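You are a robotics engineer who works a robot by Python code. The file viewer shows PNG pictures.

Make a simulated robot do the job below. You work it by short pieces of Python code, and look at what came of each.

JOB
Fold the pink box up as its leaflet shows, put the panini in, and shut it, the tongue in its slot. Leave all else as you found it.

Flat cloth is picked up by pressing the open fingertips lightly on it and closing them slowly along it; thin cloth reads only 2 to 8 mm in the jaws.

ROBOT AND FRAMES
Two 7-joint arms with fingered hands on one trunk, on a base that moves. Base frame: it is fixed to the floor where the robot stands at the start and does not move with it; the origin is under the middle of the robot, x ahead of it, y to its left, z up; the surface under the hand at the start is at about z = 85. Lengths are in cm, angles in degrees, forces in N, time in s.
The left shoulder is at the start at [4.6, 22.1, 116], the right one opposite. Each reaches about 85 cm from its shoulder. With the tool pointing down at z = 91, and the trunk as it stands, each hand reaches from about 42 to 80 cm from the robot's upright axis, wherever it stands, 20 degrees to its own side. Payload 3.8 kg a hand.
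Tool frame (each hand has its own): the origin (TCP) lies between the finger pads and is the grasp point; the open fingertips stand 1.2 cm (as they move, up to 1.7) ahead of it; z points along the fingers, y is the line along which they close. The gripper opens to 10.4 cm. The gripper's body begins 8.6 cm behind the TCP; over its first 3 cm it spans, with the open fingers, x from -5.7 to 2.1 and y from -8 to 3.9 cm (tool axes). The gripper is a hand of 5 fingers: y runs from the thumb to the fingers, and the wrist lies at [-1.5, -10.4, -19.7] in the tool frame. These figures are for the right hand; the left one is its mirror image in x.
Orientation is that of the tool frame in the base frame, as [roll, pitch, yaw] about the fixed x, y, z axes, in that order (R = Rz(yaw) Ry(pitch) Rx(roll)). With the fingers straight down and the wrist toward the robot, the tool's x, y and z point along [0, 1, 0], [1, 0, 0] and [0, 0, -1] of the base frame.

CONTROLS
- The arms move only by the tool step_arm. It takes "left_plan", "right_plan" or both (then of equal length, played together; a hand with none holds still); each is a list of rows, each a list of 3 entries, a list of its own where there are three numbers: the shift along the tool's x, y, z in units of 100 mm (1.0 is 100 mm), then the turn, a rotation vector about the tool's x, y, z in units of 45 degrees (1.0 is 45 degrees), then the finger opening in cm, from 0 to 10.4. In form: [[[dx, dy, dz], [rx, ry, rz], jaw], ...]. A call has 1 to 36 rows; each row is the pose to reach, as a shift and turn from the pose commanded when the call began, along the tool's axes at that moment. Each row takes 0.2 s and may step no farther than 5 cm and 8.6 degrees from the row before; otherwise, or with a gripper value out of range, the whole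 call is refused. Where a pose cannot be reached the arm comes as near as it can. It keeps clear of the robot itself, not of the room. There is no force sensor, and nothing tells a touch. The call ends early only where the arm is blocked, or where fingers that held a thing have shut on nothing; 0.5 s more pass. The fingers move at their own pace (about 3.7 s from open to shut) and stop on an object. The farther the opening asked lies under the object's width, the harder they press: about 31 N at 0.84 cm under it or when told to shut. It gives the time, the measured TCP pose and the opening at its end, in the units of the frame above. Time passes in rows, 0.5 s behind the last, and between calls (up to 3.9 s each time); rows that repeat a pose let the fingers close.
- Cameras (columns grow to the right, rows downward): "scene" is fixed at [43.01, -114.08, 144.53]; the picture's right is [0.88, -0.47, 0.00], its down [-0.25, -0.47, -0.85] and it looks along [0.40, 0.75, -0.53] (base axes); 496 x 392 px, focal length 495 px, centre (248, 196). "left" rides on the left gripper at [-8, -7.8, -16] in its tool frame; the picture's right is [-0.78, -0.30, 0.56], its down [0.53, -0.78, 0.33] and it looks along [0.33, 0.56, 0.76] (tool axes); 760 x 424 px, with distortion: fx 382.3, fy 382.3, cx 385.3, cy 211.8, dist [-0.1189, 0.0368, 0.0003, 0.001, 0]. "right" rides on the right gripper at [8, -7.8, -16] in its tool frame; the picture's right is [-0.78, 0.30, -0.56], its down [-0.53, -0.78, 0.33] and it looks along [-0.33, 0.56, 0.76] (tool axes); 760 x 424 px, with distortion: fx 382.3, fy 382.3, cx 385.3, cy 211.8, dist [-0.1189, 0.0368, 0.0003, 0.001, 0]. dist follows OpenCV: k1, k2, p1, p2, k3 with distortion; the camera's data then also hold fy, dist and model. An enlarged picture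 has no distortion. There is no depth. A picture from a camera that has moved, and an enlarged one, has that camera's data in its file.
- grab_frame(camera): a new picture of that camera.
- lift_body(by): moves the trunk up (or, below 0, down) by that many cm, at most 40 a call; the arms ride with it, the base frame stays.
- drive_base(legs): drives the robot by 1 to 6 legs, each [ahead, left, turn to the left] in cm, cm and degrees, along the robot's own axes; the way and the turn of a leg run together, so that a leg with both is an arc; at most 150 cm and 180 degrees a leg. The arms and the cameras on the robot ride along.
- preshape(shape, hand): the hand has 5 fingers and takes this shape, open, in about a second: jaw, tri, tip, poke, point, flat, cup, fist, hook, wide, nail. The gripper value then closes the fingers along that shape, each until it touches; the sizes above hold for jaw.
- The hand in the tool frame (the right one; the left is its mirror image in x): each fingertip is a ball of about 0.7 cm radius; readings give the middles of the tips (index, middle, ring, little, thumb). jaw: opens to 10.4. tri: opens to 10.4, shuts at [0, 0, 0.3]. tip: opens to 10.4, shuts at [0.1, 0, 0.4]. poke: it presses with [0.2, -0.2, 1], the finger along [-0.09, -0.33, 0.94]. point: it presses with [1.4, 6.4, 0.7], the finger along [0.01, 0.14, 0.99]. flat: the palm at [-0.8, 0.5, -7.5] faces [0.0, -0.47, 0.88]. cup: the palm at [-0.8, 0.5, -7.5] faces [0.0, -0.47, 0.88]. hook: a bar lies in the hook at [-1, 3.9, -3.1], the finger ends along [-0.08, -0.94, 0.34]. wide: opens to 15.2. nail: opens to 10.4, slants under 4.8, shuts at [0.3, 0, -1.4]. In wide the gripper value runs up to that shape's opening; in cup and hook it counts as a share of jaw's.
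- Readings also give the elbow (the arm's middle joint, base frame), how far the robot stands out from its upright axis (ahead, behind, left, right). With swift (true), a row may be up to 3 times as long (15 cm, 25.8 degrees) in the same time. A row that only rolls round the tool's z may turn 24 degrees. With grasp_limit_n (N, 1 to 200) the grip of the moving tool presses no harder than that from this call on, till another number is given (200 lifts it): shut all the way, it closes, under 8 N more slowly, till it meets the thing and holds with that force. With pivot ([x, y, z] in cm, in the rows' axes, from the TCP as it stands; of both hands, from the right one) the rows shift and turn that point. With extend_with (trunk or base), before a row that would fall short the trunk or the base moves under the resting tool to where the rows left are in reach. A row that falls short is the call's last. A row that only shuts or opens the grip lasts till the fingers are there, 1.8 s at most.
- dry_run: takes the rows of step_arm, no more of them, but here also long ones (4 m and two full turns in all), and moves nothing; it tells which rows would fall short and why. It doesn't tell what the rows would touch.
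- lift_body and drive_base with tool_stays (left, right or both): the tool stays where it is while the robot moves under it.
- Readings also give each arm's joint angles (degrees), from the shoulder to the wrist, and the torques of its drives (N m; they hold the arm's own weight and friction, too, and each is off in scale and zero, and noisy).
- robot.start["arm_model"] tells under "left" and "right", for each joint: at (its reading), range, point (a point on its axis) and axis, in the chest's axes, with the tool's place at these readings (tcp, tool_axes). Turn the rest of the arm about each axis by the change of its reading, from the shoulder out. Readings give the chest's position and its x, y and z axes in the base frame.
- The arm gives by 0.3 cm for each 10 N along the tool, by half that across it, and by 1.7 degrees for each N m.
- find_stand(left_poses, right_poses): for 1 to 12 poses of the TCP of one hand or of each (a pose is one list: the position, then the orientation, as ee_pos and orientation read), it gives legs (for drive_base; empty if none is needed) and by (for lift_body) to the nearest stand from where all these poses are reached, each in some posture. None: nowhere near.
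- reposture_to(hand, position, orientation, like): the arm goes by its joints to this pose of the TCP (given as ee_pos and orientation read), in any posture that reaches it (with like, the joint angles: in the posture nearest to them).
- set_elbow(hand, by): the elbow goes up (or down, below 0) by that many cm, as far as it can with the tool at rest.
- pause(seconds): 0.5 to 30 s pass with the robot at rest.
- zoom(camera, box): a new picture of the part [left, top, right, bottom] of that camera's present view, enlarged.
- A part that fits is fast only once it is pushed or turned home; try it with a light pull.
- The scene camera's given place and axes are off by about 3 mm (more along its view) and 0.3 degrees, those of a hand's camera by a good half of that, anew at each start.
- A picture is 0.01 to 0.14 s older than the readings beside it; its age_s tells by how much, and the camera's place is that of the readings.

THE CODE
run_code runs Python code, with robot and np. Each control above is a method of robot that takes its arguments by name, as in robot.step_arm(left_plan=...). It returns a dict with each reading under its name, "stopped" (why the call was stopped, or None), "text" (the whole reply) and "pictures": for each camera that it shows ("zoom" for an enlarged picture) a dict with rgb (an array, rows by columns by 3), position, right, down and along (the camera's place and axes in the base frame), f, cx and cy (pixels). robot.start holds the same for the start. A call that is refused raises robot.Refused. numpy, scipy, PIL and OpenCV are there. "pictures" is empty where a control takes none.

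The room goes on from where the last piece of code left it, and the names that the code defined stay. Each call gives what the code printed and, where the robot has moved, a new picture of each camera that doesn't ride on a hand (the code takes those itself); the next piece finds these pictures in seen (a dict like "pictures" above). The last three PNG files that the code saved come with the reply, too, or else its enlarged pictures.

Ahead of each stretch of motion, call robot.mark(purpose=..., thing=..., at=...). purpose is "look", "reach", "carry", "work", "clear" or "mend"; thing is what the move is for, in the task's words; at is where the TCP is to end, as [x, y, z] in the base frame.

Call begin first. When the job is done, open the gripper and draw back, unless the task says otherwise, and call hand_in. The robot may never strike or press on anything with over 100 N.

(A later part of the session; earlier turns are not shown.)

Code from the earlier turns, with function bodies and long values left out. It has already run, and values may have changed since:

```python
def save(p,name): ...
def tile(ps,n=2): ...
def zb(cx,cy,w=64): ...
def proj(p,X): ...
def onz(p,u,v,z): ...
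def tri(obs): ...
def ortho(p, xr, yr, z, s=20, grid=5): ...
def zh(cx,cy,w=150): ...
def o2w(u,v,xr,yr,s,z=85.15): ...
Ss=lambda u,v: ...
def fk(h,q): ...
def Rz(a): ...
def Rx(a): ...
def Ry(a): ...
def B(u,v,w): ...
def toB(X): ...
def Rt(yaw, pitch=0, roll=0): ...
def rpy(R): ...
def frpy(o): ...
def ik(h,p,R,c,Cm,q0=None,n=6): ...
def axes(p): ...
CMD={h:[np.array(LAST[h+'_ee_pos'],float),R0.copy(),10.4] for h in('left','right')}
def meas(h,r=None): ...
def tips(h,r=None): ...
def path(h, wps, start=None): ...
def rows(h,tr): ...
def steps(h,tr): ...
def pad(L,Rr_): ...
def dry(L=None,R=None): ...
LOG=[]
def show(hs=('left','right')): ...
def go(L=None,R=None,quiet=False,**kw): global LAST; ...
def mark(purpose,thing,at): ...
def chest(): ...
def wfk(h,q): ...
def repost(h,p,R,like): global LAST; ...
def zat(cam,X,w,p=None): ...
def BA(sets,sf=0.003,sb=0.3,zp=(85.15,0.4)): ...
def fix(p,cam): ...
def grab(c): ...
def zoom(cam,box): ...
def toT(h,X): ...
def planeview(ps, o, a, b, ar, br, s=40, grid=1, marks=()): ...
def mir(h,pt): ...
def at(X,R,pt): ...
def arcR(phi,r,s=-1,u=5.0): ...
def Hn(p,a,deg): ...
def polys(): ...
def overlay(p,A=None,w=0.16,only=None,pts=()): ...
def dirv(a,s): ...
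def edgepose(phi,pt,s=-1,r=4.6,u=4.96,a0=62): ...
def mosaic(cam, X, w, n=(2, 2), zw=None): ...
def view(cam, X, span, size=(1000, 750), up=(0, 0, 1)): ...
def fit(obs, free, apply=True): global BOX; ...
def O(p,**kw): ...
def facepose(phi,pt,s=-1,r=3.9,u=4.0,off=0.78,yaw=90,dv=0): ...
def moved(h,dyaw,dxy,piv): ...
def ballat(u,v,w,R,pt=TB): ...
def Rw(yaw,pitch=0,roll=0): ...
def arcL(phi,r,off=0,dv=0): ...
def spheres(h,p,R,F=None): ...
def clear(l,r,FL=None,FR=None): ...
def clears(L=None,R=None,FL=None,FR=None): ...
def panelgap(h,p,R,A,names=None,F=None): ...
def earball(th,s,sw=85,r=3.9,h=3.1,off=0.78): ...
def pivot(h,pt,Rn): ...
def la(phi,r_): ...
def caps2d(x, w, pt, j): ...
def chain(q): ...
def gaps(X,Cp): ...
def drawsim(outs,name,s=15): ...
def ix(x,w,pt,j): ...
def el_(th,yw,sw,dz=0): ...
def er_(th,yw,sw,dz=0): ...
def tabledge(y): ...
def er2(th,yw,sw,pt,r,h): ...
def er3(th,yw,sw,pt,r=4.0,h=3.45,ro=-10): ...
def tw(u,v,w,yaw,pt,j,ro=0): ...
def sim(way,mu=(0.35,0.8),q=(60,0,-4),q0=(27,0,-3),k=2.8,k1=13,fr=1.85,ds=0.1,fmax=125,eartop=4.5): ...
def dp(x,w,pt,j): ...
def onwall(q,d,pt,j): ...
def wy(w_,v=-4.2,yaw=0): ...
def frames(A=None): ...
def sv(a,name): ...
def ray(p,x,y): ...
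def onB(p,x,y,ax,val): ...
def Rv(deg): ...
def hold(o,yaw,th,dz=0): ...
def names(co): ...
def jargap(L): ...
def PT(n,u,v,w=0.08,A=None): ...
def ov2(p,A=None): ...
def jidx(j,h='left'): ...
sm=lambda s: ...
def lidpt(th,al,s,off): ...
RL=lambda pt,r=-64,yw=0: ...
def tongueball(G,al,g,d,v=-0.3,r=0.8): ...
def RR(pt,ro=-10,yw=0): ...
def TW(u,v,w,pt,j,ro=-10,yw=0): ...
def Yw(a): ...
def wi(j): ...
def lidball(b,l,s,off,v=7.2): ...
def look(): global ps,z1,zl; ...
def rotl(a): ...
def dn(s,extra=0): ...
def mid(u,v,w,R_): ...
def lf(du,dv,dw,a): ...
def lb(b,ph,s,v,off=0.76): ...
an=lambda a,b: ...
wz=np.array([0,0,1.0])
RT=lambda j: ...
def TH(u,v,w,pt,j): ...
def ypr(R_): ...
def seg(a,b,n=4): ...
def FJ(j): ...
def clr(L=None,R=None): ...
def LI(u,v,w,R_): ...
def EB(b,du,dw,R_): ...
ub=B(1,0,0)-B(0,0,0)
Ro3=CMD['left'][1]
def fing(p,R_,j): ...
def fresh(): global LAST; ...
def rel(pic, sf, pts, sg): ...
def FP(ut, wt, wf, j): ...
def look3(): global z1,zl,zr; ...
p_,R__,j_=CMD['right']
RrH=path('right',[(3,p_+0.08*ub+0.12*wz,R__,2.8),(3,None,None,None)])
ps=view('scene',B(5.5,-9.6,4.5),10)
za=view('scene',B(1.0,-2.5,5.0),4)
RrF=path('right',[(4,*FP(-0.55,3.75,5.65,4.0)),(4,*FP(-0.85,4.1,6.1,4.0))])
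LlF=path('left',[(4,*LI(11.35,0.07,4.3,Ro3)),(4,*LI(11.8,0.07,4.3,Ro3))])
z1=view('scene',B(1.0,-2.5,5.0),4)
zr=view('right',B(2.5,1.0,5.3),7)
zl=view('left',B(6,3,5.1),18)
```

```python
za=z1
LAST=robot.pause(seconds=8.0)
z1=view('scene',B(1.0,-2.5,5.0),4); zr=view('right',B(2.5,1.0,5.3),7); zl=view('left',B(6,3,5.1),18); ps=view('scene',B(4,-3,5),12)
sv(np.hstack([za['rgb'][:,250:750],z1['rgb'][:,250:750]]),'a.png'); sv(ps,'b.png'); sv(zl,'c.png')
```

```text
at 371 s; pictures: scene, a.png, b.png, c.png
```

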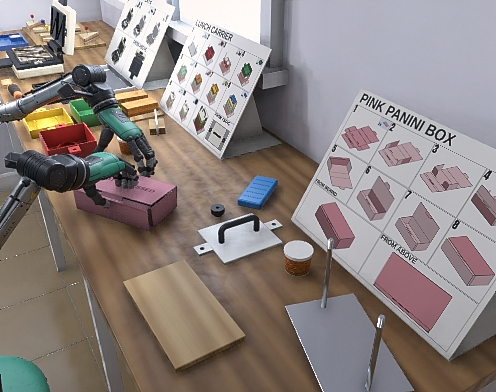

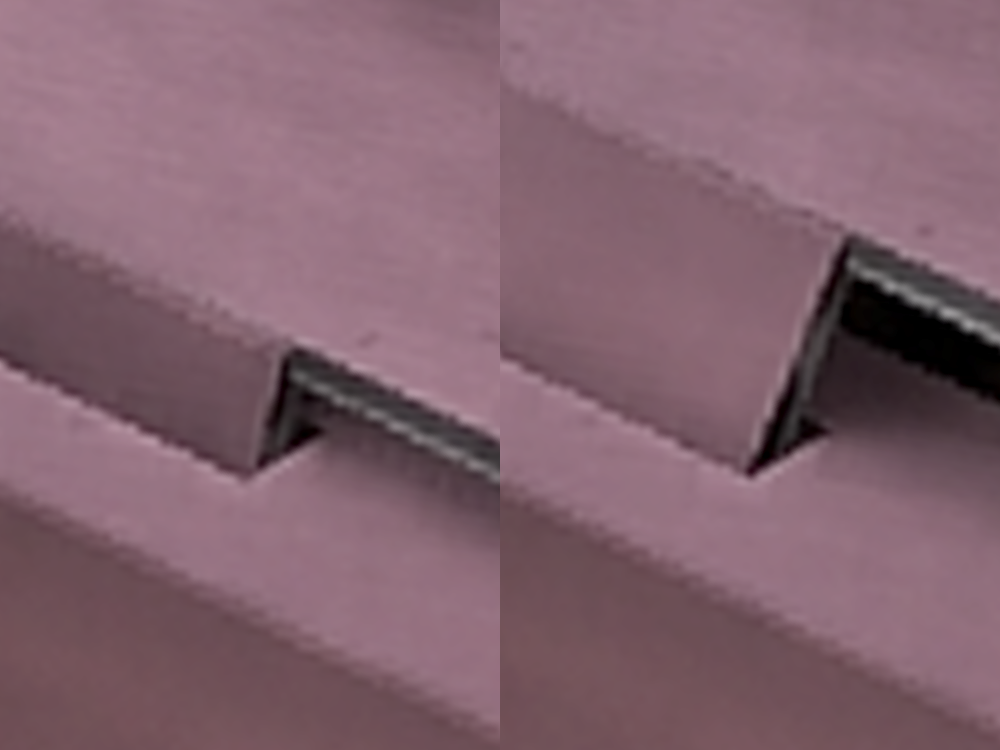

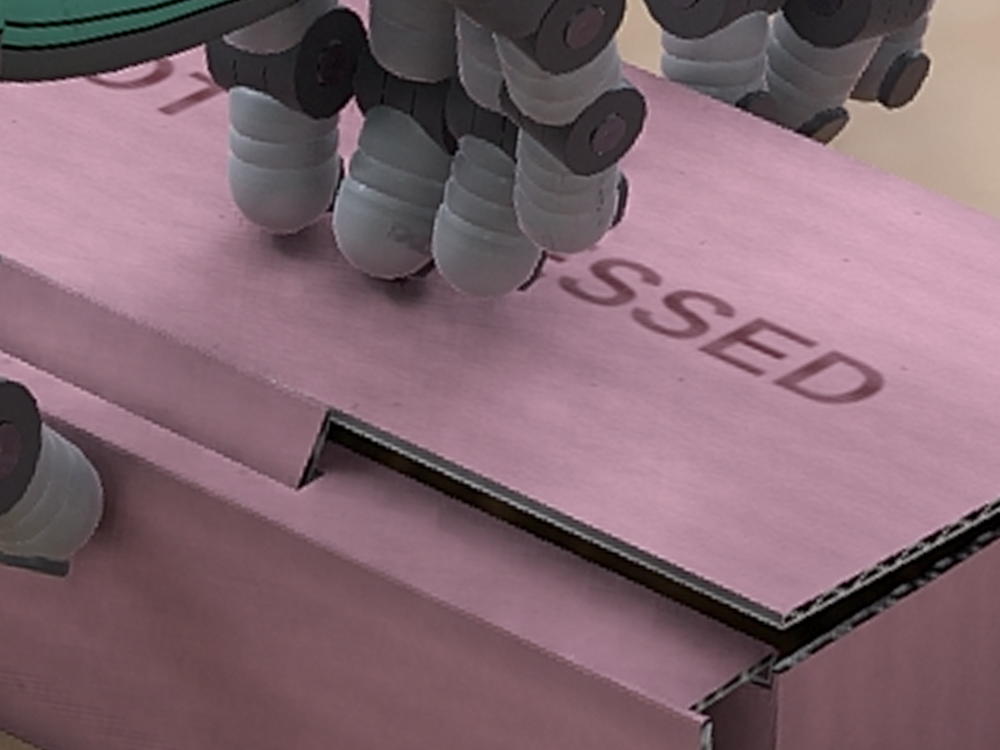

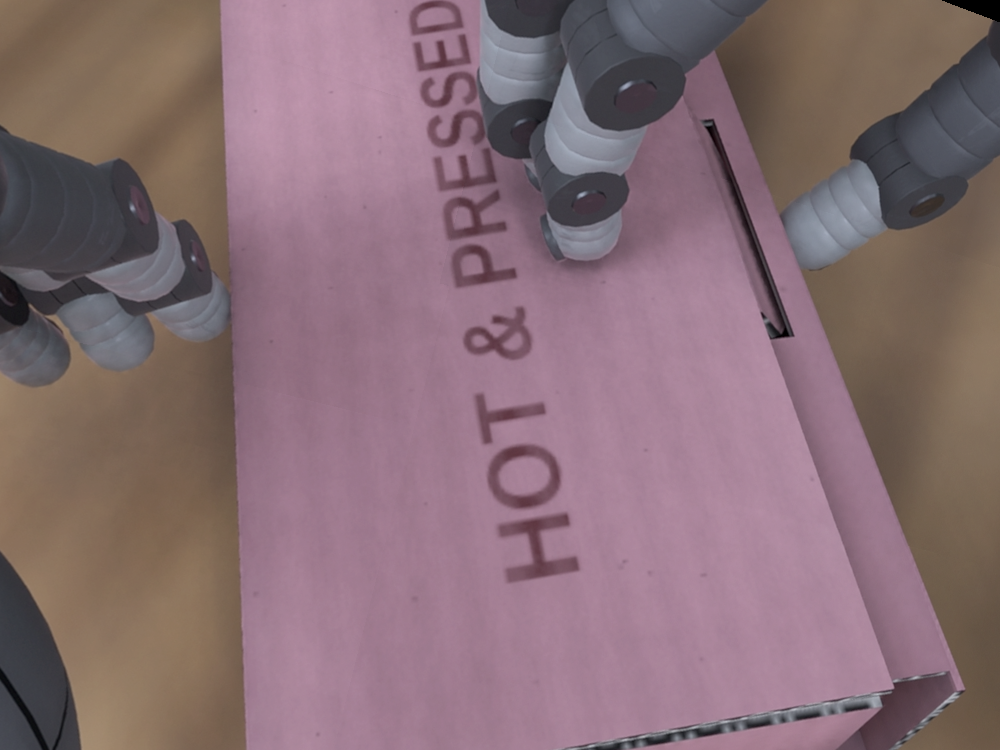

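```python
import time
c4=[c for c,r in LOG if abs(r['t']-341.4)<0.2][0]
p4,R4,j4=c4['right']
RrG=path('right',[(3,*FP(-0.45,3.75,5.85,4.0)),(2,*FP(-0.25,3.7,5.7,4.0)),(4,p4,R4,2.8),(2,None,None,None)])
LlG=path('left',[(3,*LI(11.35,0.07,4.3,Ro3)),(3,*LI(10.95,0.07,4.3,Ro3))])
d=dry(LlG,RrG); clr(LlG,RrG)
if 'short' not in d['text']:
    mark('work','tongue of the pink box',RrG[-1][0])
    t_=time.time(); r=go(LlG,RrG); print(time.time()-t_); look3(); ps=view('scene',B(5.5,-9.6,4.5),10); sv(ps,'c.png')
```

```text
left 11 rows, max step [0.2 0. ]
right 11 rows, max step [0.2 0.7]
every row is in reach
left fingertips at the last pose, as now bent (base frame): [[67.1, -17.6, 89.6], [68.4, -16.7, 89.0], [69.7, -15.7, 88.9], [71.3, -14.1, 90.4], [59.1, -7.0, 90.0]]
right fingertips at the last pose, as now bent (base frame): [[62.0, -20.6, 90.6], [63.1, -21.9, 90.6], [64.0, -23.2, 90.9], [64.7, -24.6, 92.2], [58.2, -24.2, 88.8]]
hand-hand (4.8, 'i', 'm', 4) [6.0, 5.7, 5.4, 5.1, 4.8, 4.8, 4.8, 4.9, 4.9, 4.9, 4.9]
t 373.8
left box [11.04  6.95  4.14] err [ 0.14  0.13 -0.06] rot [-0.25  0.27 -0.9 ] w 12.21
   idx [-0.64  6.73 -0.23] th [-0.01 -6.69 -0.3 ] | box idx [11.18  0.19  4.31] th [10.44 13.6   4.66]
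   q [ 46.9  22.8 -33.9  95.6  61.4 -82.6  -3.2] tq [12.76 -2.46  3.52  6.47  1.82  0.24 -0.03] elb [36.76, 16.63, 96.55]
right box [ 2.21 -0.04  5.19] err [-0.11 -0.12  0.47] rot [-0.48 -0.07 -0.1 ] w 3.94
   idx [0.59 2.37 0.39] th [-0.05 -2.92  0.22] | box idx [4.55 0.64 5.64] th [-0.45 -0.18  3.98]
   q [ 11.5  18.2 -13.5 128.5  32.  -69.5  -8.5] tq [ 6.61  0.82  0.73  3.38 -0.01  0.78 -0.05] elb [21.93, -45.83, 88.04]
1.3602735996246338
at 374 s; pictures: scene, a.png, b.png, c.png
```

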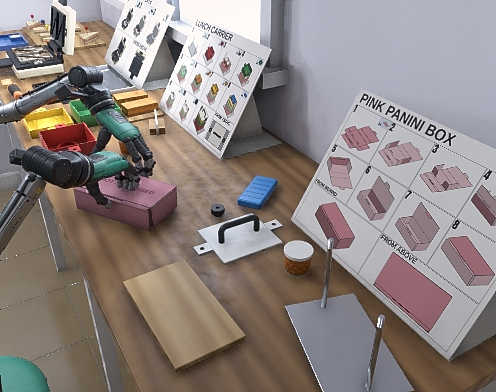

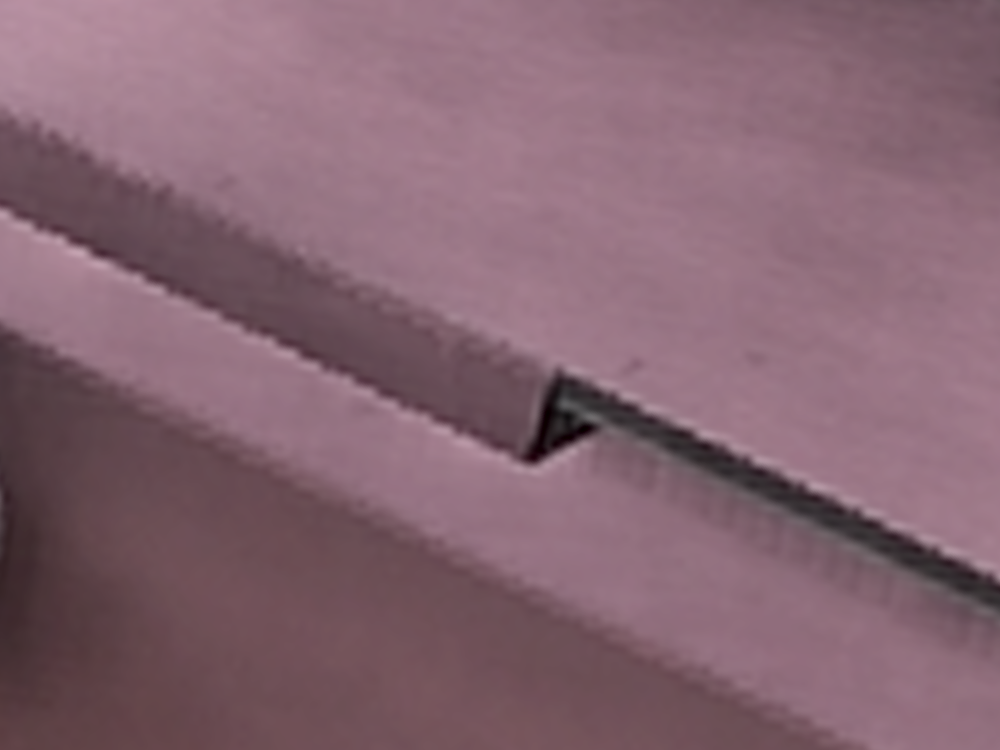

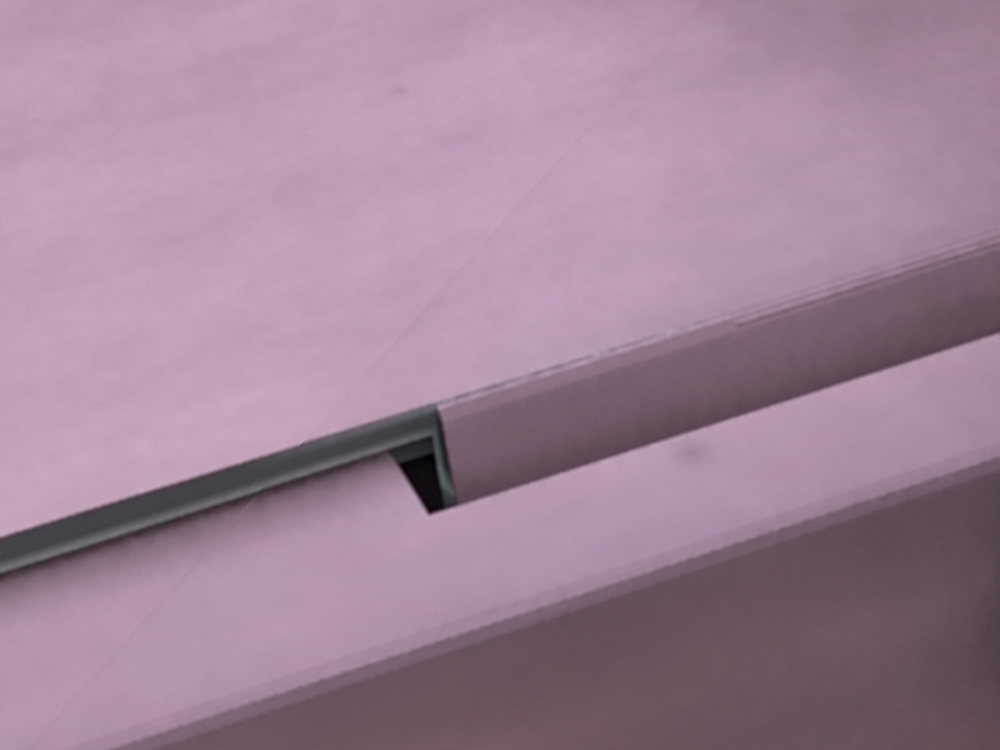

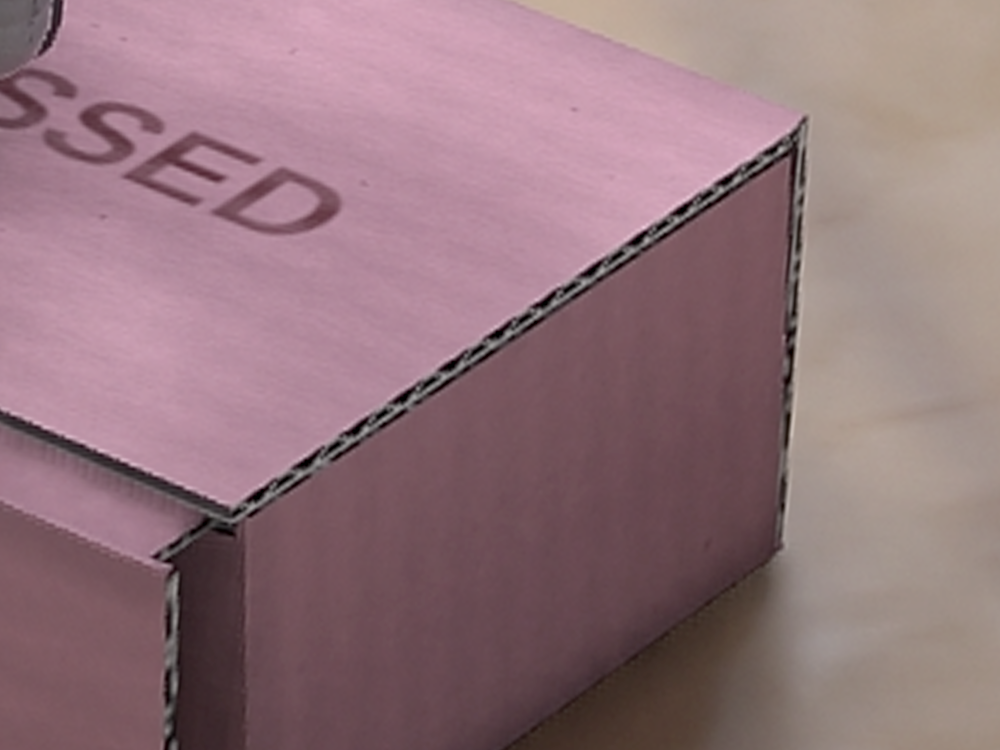

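```python
RrG=path('right',[(3,*FP(-0.45,3.85,5.8,4.0)),(3,*FP(-0.5,3.8,5.8,4.0))])
LlG=path('left',[(2,None,None,None),(4,*LI(10.7,0.07,4.3,Ro3))])
mark('work','tongue of the pink box',RrG[-1][0])
r=go(LlG,RrG); look3(); ps=view('scene',B(5.5,-9.6,4.5),10); sv(ps,'c.png')
```

```text
t 375.4
left box [10.72  6.89  4.22] err [0.06 0.08 0.02] rot [-0.1   0.07 -0.7 ] w 12.17
   idx [-0.64  6.73 -0.23] th [-0.01 -6.69 -0.3 ] | box idx [10.82  0.13  4.38] th [10.14 13.55  4.75]
   q [ 46.9  22.8 -34.   95.9  61.4 -82.8  -3. ] tq [13.18 -1.92  4.29  6.06  1.36  0.26 -0.03] elb [36.76, 16.63, 96.55]
right box [1.85 0.02 5.14] err [-0.05 -0.06  0.02] rot [ 0.05 -0.07 -0.1 ] w 4.26
   idx [0.57 2.7  0.43] th [-0.05 -2.92  0.22] | box idx [4.49 0.69 5.77] th [-0.76 -0.13  3.82]
   q [  8.7  18.6 -12.4 130.   32.6 -66.4  -9.5] tq [7.99 0.66 1.98 6.28 0.34 1.77 0.  ] elb [20.97, -45.88, 88.2]
at 375 s; pictures: scene, a.png, b.png, c.png
```

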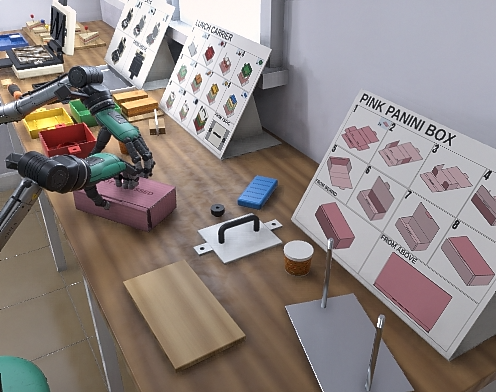

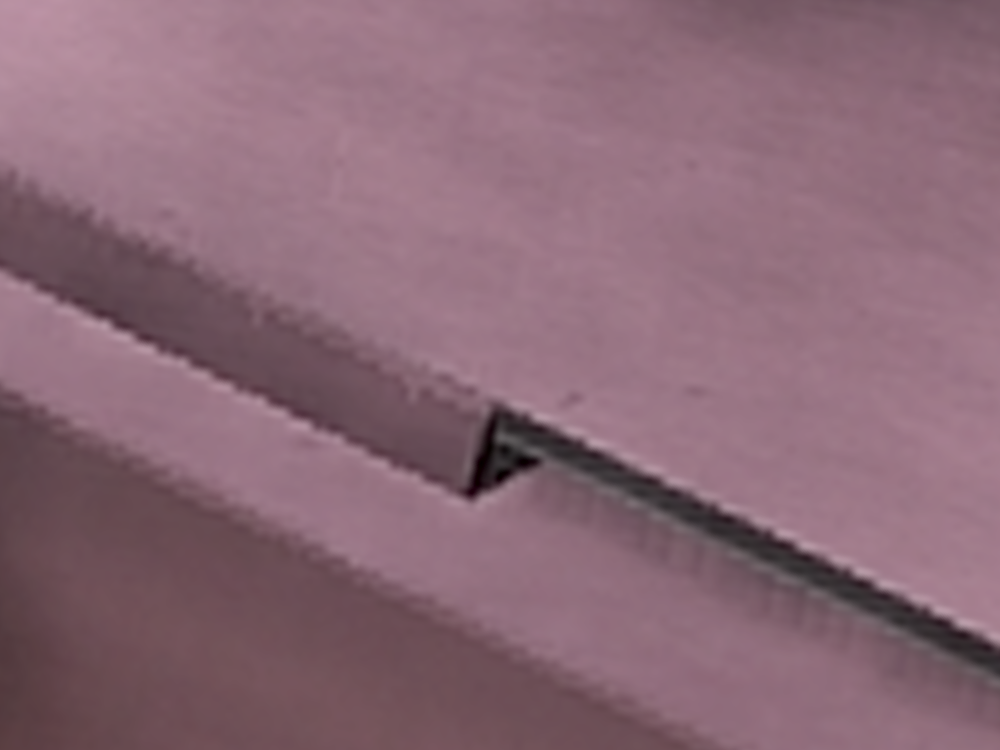

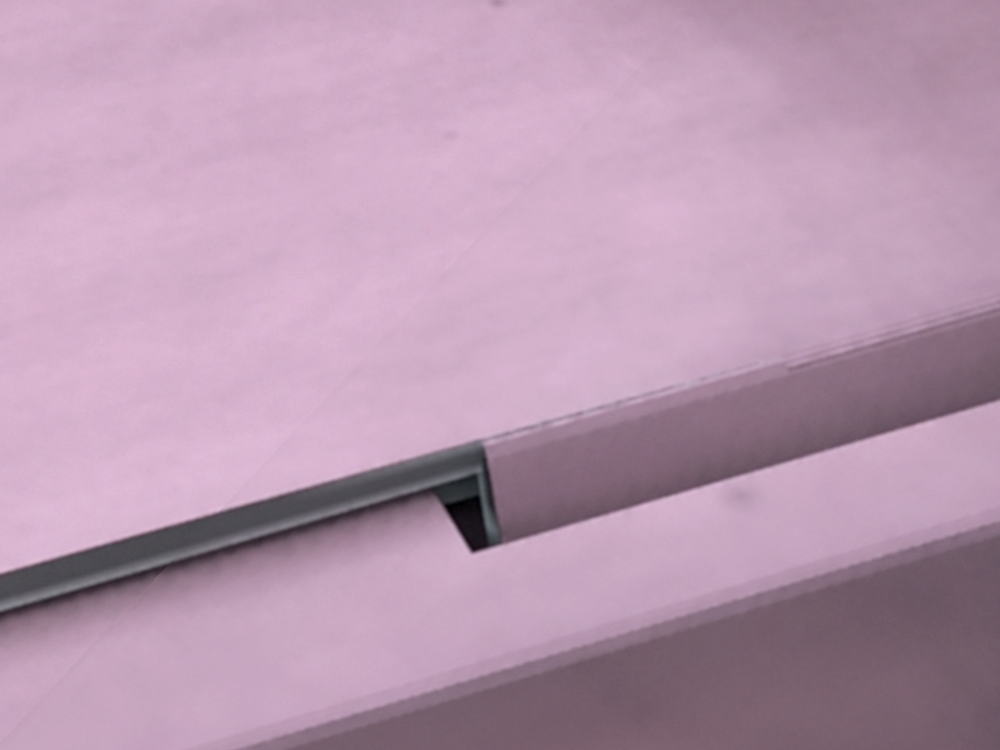

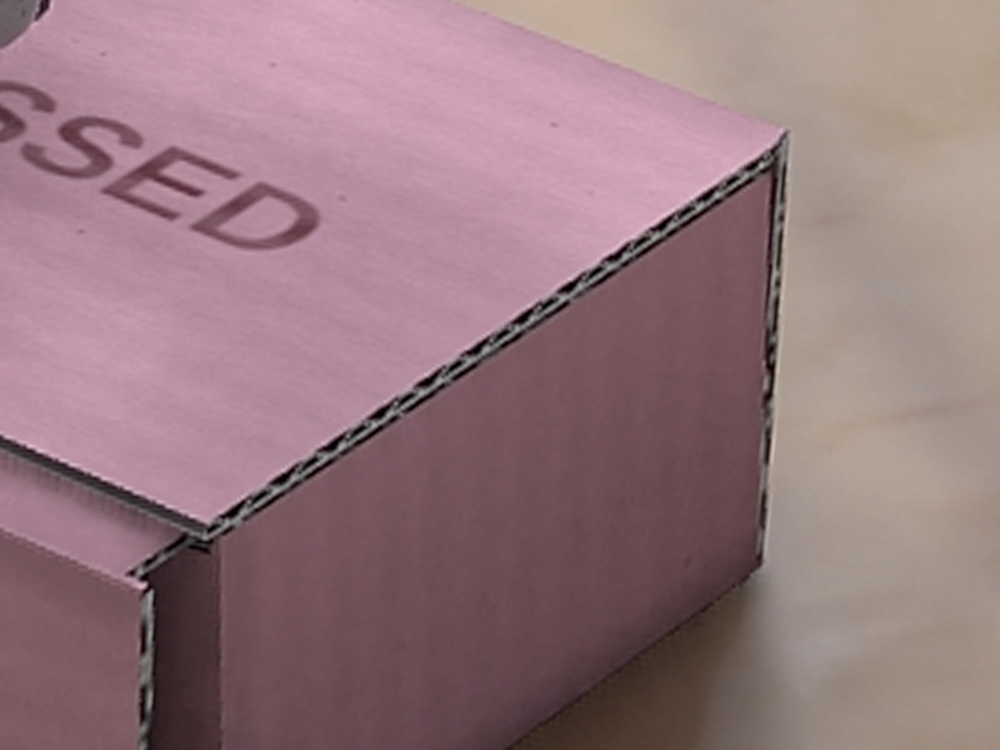

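```python
za=z1
RrF=path('right',[(3,*FP(-0.75,3.85,5.85,4.0)),(4,*FP(-1.2,4.2,6.25,4.0))])
LlF=path('left',[(3,*LI(10.95,0.07,4.3,Ro3)),(4,*LI(11.5,0.07,4.3,Ro3))])
mark('clear','lid of the pink box',RrF[-1][0])
r=go(LlF,RrF)
zb=view('scene',B(1.0,-2.5,5.0),4)
LAST=robot.pause(seconds=5.0)
z1=view('scene',B(1.0,-2.5,5.0),4); zl=view('left',B(6,3,5.1),18); ps=view('scene',B(4,-3,5),12)
sv(np.hstack([za['rgb'][:,300:700],zb['rgb'][:,300:700],z1['rgb'][:,300:700]]),'a.png'); sv(ps,'b.png'); sv(zl,'c.png')
```

```text
t 377.4
left box [11.37  6.7   4.08] err [-0.08 -0.12 -0.12] rot [ 0.06  0.1  -0.13] w 12.23
   idx [-0.69  6.57 -0.15] th [-0.01 -6.69 -0.3 ] | box idx [11.32  0.09  4.18] th [10.86 13.35  4.61]
   q [ 47.5  22.5 -33.9  94.1  62.2 -82.7  -4.7] tq [13.67  0.75  5.51  4.88  0.53  0.57  0.01] elb [37.04, 16.71, 96.52]
right box [1.24 0.   5.52] err [ 0.06 -0.08 -0.02] rot [-0.07  0.12 -0.03] w 4.07
   idx [0.57 2.7  0.43] th [-0.02 -2.6   0.23] | box idx [3.87 0.67 6.18] th [-1.06 -0.1   4.29]
   q [  7.5  19.3 -11.2 131.3  33.8 -66.   -9.6] tq [7.11 1.1  2.06 6.43 0.24 0.92 0.03] elb [20.12, -46.34, 87.94]
at 383 s; pictures: scene, a.png, b.png, c.png
```

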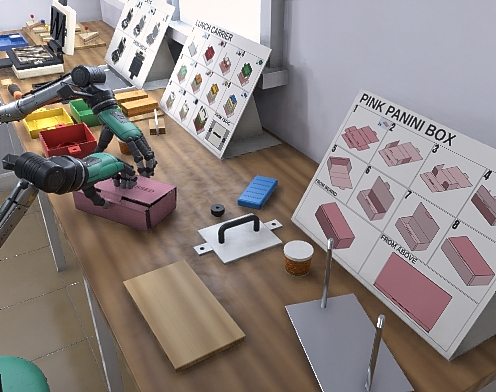

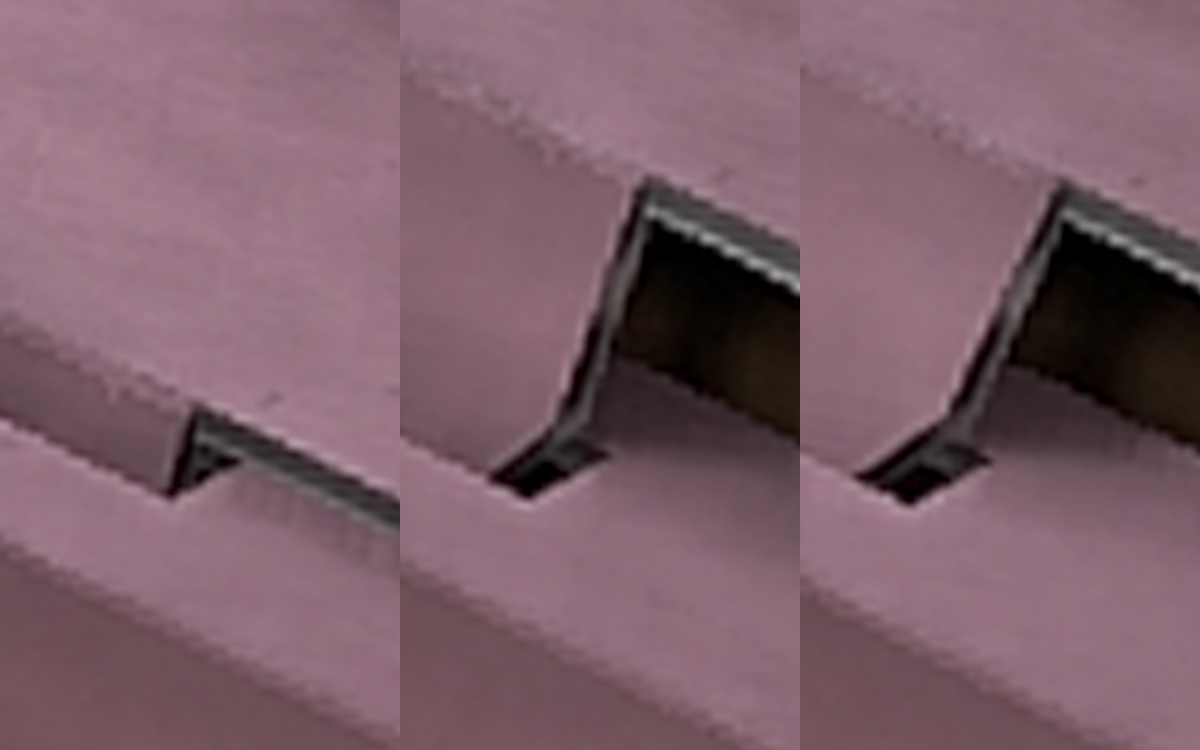

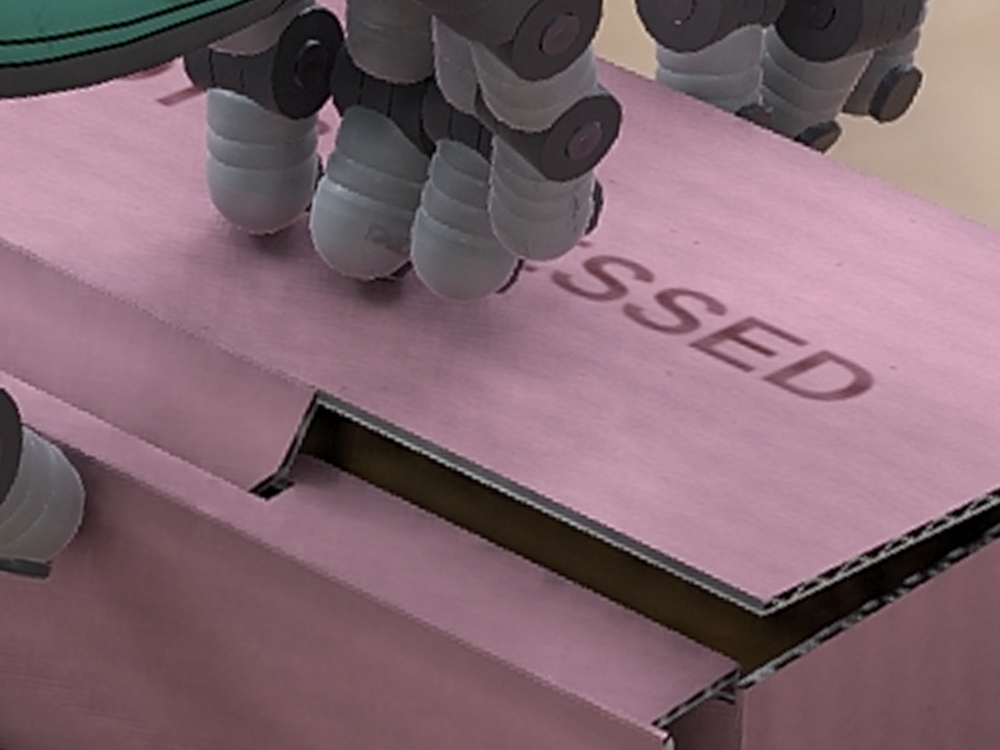

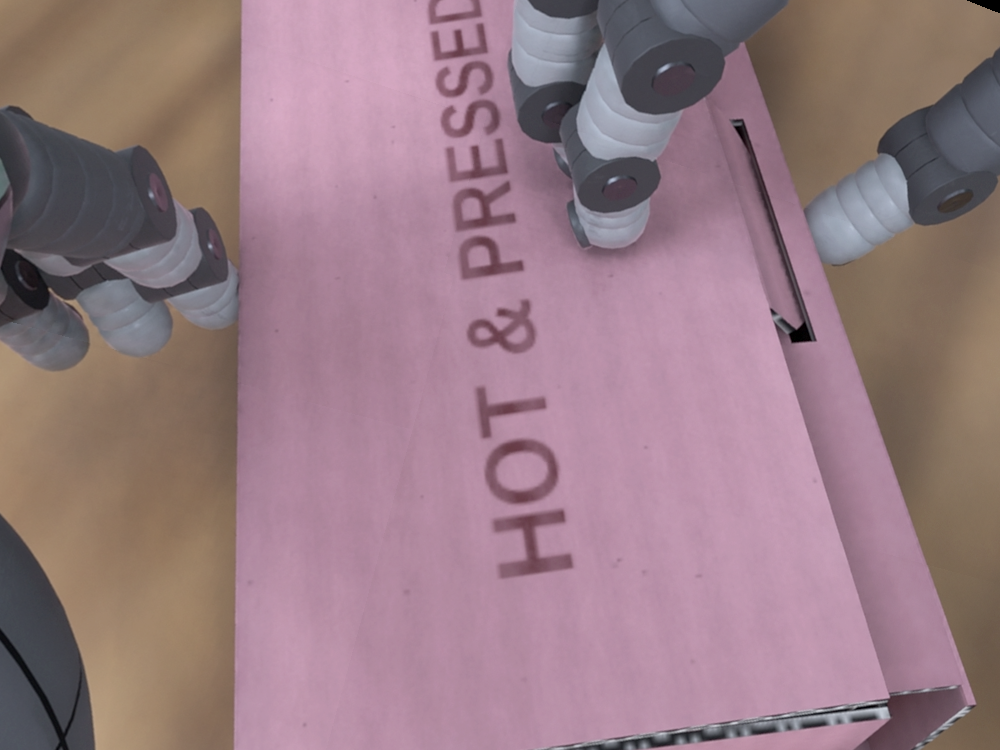

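```python
rel(z1,(300+908-800,506),dict(sh=(300+945-800,418,2.68),root=(300+1062-800,182,2.68),sr=(300+993-800,461,2.87)),-1)
rel(zl,(816,341),dict(root=(772,310,2.68),sr=(793,343,2.87)),1)
print('lid corners',onB(zl,888,699,1,9.6),onB(ps,764,603,1,-9.7),' back edge',onB(zl,240,300,2,5.15))
show()
RrI=path('right',[(6,*FP(-1.15,4.1,7.2,4.0)),(2,None,None,None),(4,*FP(-1.15,3.7,7.2,4.0))])
LlI=path('left',[(3,*LI(11.75,0.07,4.3,Ro3)),(5,None,None,None),(4,*LI(11.2,0.07,4.3,Ro3))])
print([np.round(fing(*x)[[0,2]],2).tolist() for x in RrI])
d=dry(LlI,RrI); clr(LlI,RrI)
```

```text
slot f [ 0.14 -2.82  4.9 ] {'sh': [0.41, 0.15], 'root': [1.07, 0.96], 'sr': [0.48, -0.0]}
slot f [0.07 2.82 4.9 ] {'root': [0.98, 0.88], 'sr': [0.44, 0.01]}
lid corners [1.06 9.6  5.64] [ 1.13 -9.7   5.95]  back edge [10.65  0.8   5.15]
left box [11.38  6.7   4.09] err [-0.07 -0.12 -0.11] rot [ 0.07  0.2  -0.13] w 12.24
   idx [-0.64  6.57 -0.18] th [-0.01 -6.69 -0.3 ] | box idx [11.39  0.1   4.21] th [10.87 13.36  4.62]
   q [ 47.5  22.5 -33.9  94.1  62.2 -82.7  -4.8] tq [13.69  0.48  5.24  5.16  0.49  0.6   0.02] elb [37.04, 16.71, 96.52]
right box [1.24 0.03 5.5 ] err [ 0.05 -0.05 -0.04] rot [ 0.13  0.03 -0.07] w 3.98
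   idx [0.57 2.7  0.43] th [ 0.   -2.83  0.25] | box idx [3.87 0.7  6.15] th [-1.27 -0.06  4.17]
   q [  7.5  19.3 -11.3 131.3  33.8 -66.1  -9.6] tq [ 7.15  1.24  2.45  6.04  0.2   0.95 -0.01] elb [20.12, -46.34, 87.94]
[[3.74, 6.37], [3.65, 6.54], [3.56, 6.71], [3.46, 6.89], [3.36, 7.05], [3.28, 7.19], [3.28, 7.19], [3.28, 7.19], [3.21, 7.2], [3.13, 7.19], [3.04, 7.18], [2.97, 7.19]]
left 12 rows, max step [0.2 0. ]
right 12 rows, max step [0.1 2.1]
every row is in reach
left fingertips at the last pose, as now bent (base frame): [[67.3, -17.5, 89.6], [68.6, -16.5, 89.0], [69.9, -15.6, 88.9], [71.5, -14.0, 90.4], [59.3, -6.9, 90.0]]
right fingertips at the last pose, as now bent (base frame): [[60.4, -21.7, 92.5], [61.4, -23.1, 92.6], [62.2, -24.5, 92.7], [62.6, -26.1, 93.8], [57.4, -24.7, 89.0]]
hand-hand (6.5, 'i', 'm', 0) [6.5, 6.7, 6.9, 7.1, 7.2, 7.3, 7.3, 7.3, 7.3, 7.2, 7.1, 7.1]
at 383 s; pictures: scene
```

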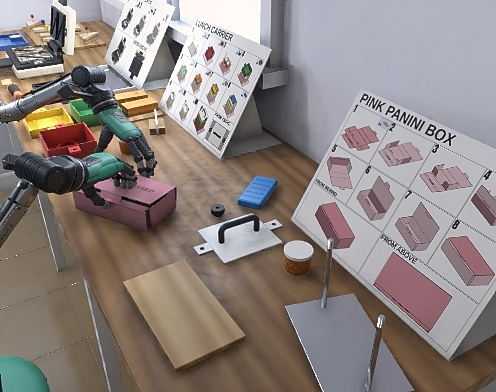

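```python
RrI=path('right',[(7,*FP(-1.15,4.0,7.35,4.0))])
LlI=path('left',[(3,*LI(11.75,0.07,4.3,Ro3))])
def look4():
    global z1,zr,zl
    z1=view('scene',B(0.8,-1.5,5.6),7); zr=view('right',B(0.8,1.0,5.6),8); zl=view('left',B(0.8,1.5,5.6),7)
    sv(z1,'a.png'); sv(zr,'b.png'); sv(zl,'c.png')
mark('mend','tongue of the pink box',RrI[-1][0])
r=go(LlI,RrI); look4()
```

```text
t 384.5
left box [11.63  6.86  4.13] err [-0.08  0.04 -0.07] rot [ 0.07  0.2  -0.13] w 12.24
   idx [-0.64  6.57 -0.18] th [-0.01 -6.69 -0.3 ] | box idx [11.64  0.26  4.25] th [11.12 13.51  4.66]
   q [ 47.6  22.6 -33.8  93.8  62.4 -82.7  -5.1] tq [13.56  0.34  5.5   5.35  0.59  0.61  0.01] elb [37.2, 16.52, 96.63]
right box [ 0.8  -0.03  6.02] err [ 0.03 -0.1   0.07] rot [-0.18 -0.    0.16] w 3.6
   idx [0.56 2.39 0.39] th [ 0.01 -2.46  0.35] | box idx [2.88 0.59 7.23] th [-0.88 -0.07  4.19]
   q [ -5.6  20.1  -6.8 132.4  43.9 -42.  -22.3] tq [ 5.25  1.77  2.17  6.79  0.5   1.27 -0.04] elb [14.03, -47.01, 88.55]
at 385 s; pictures: scene, a.png, b.png, c.png
```

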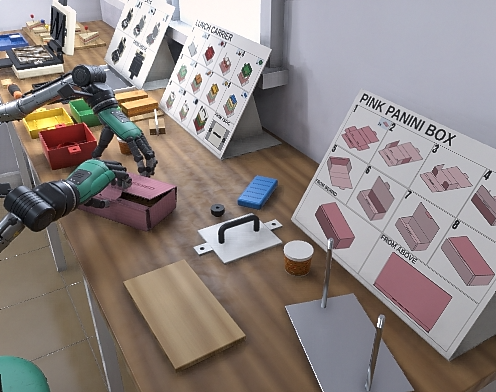

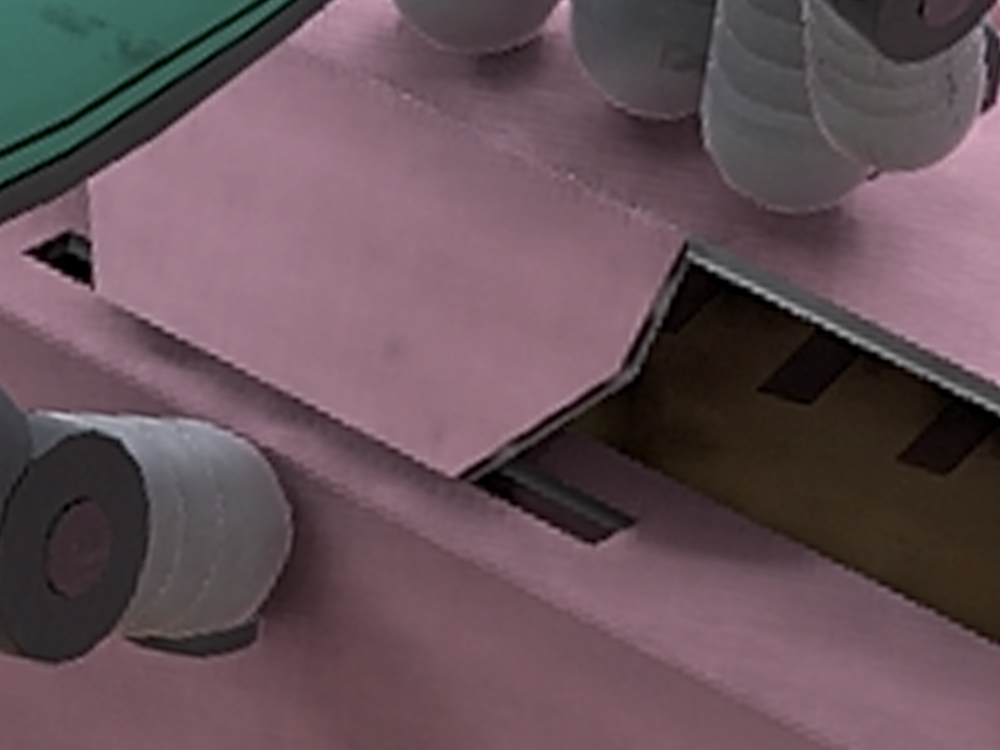

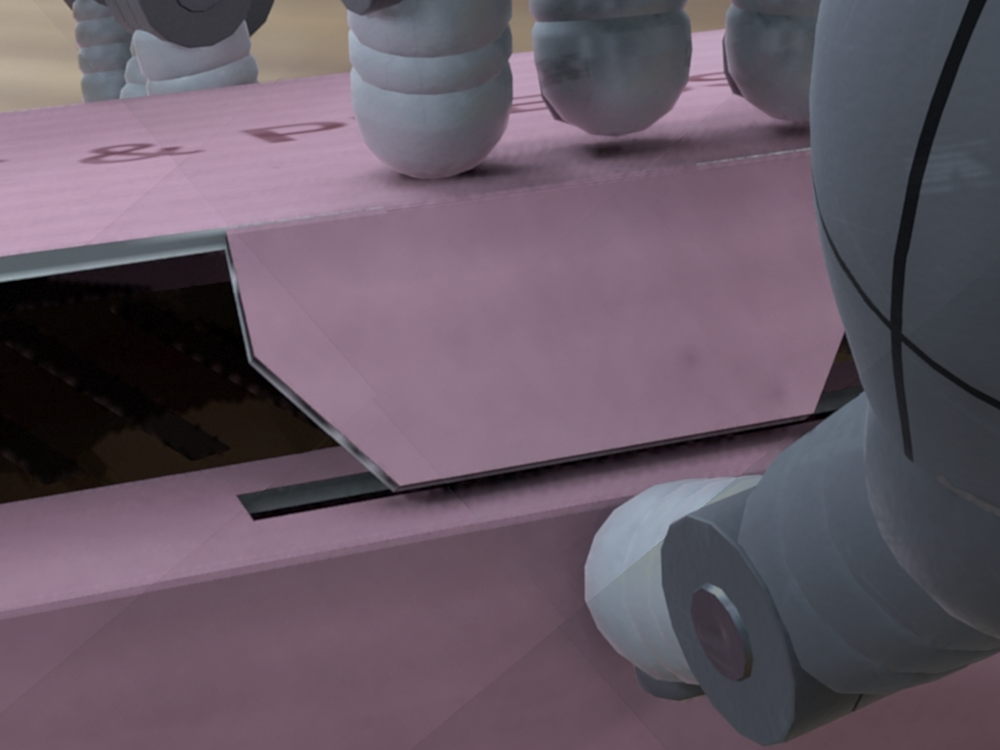

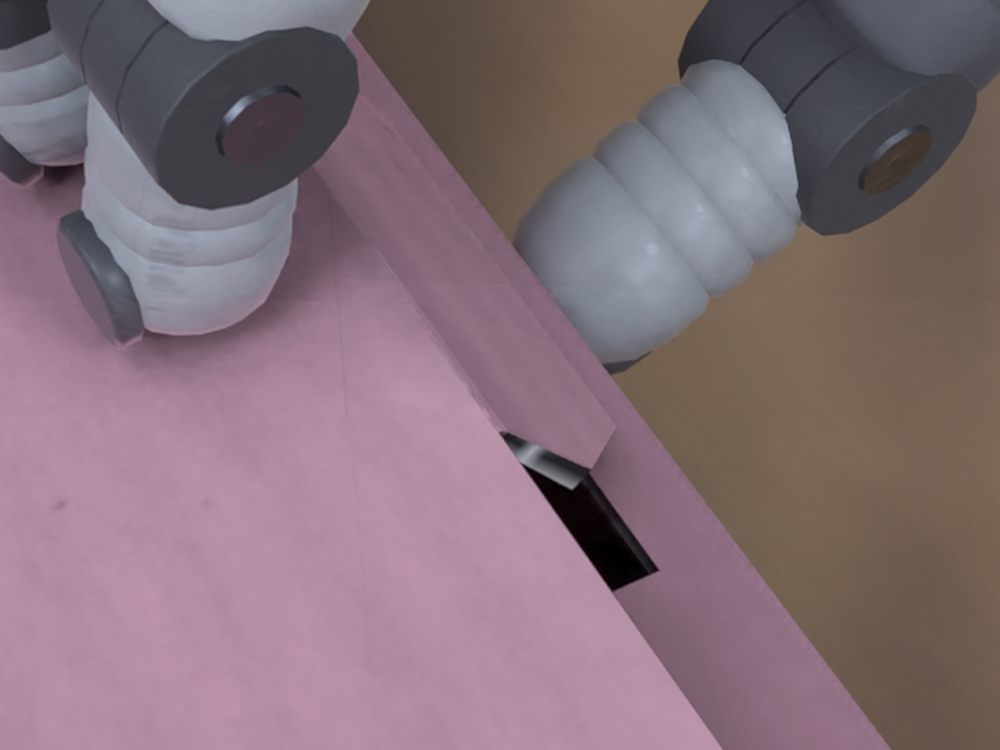

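```python
rel(z1,(594,546),dict(tip=(455,477,1.79),sh=(622,367,2.68),root=(686,240,2.68),sr=(638,522,2.87)),-1)
rel(zr,(252,521),dict(tip=(400,486,1.79),sh=(254,355,2.68),root=(228,232,2.68),sr=(236,495,2.87)),1)
rel(zl,(659,570),dict(tip=(616,426,1.79),sh=(592,468,2.68),root=(506,432,2.68)),1)
```

```text
slot f [ 0.44 -2.77  4.9 ] {'tip': [-0.29, 0.22], 'sh': [0.47, 1.17], 'root': [1.1, 1.93], 'sr': [0.44, 0.01]}
slot f [0.42 3.21 4.9 ] {'tip': [-0.36, 0.27], 'sh': [0.41, 1.19], 'root': [0.99, 1.99], 'sr': [0.43, 0.02]}
slot f [0.41 3.06 4.9 ] {'tip': [-0.28, 0.26], 'sh': [0.46, 1.19], 'root': [1.11, 1.94]}
at 385 s; pictures: none, as the robot has not moved
```

```python
RrJ=path('right',[(2,*FP(-1.05,3.8,7.15,4.3)),(8,*FP(-1.0,3.1,5.5,4.3))])
print([np.round(fing(*x)[[0,2]],2).tolist() for x in RrJ])
d=dry(None,RrJ); clr(None,RrJ)
if 'short' not in d['text']:
    mark('mend','tongue of the pink box',RrJ[-1][0])
    r=go(None,RrJ,grasp_limit_n=4); look4()
```

```text
[[3.32, 7.26], [3.57, 7.14], [3.67, 6.94], [3.76, 6.72], [3.85, 6.49], [3.93, 6.26], [4.0, 6.03], [4.07, 5.82], [4.13, 5.64], [4.18, 5.48]]
right 10 rows, max step [0.2 1.4]
every row is in reach
right fingertips at the last pose, as now bent (base frame): [[61.0, -21.3, 90.7], [62.0, -22.7, 90.7], [62.7, -24.1, 90.7], [63.3, -25.6, 92.0], [58.0, -24.3, 88.8]]
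hand-hand (6.1, 'i', 'm', 8) [7.3, 7.0, 6.9, 6.7, 6.6, 6.5, 6.3, 6.2, 6.1, 6.1]
t 387.0
left box [11.57  6.97  4.17] err [-0.13  0.15 -0.03] rot [-0.09  0.19 -0.32] w 12.06
   idx [-0.54  6.7  -0.04] th [-0.01 -6.69 -0.3 ] | box idx [11.68  0.25  4.13] th [11.04 13.63  4.69]
   q [ 47.6  22.6 -33.8  93.7  62.2 -82.7  -4.9] tq [12.98 -0.35  5.16  6.03  1.05  0.51  0.  ] elb [37.08, 16.93, 96.65]
right box [1.57 0.01 5.19] err [ 0.11 -0.07  0.58] rot [-0.72 -0.24  0.03] w 4.31
   idx [0.56 2.74 0.4 ] th [-0.03 -2.92  0.24] | box idx [4.18 0.66 6.04] th [-0.94 -0.11  3.68]
   q [  4.6  18.4 -10.7 130.9  34.  -60.8 -12.4] tq [ 3.83  1.61  1.12  2.81 -0.24 -0.21 -0.02] elb [19.01, -45.84, 88.25]
at 387 s; pictures: scene, a.png, b.png, c.png
```

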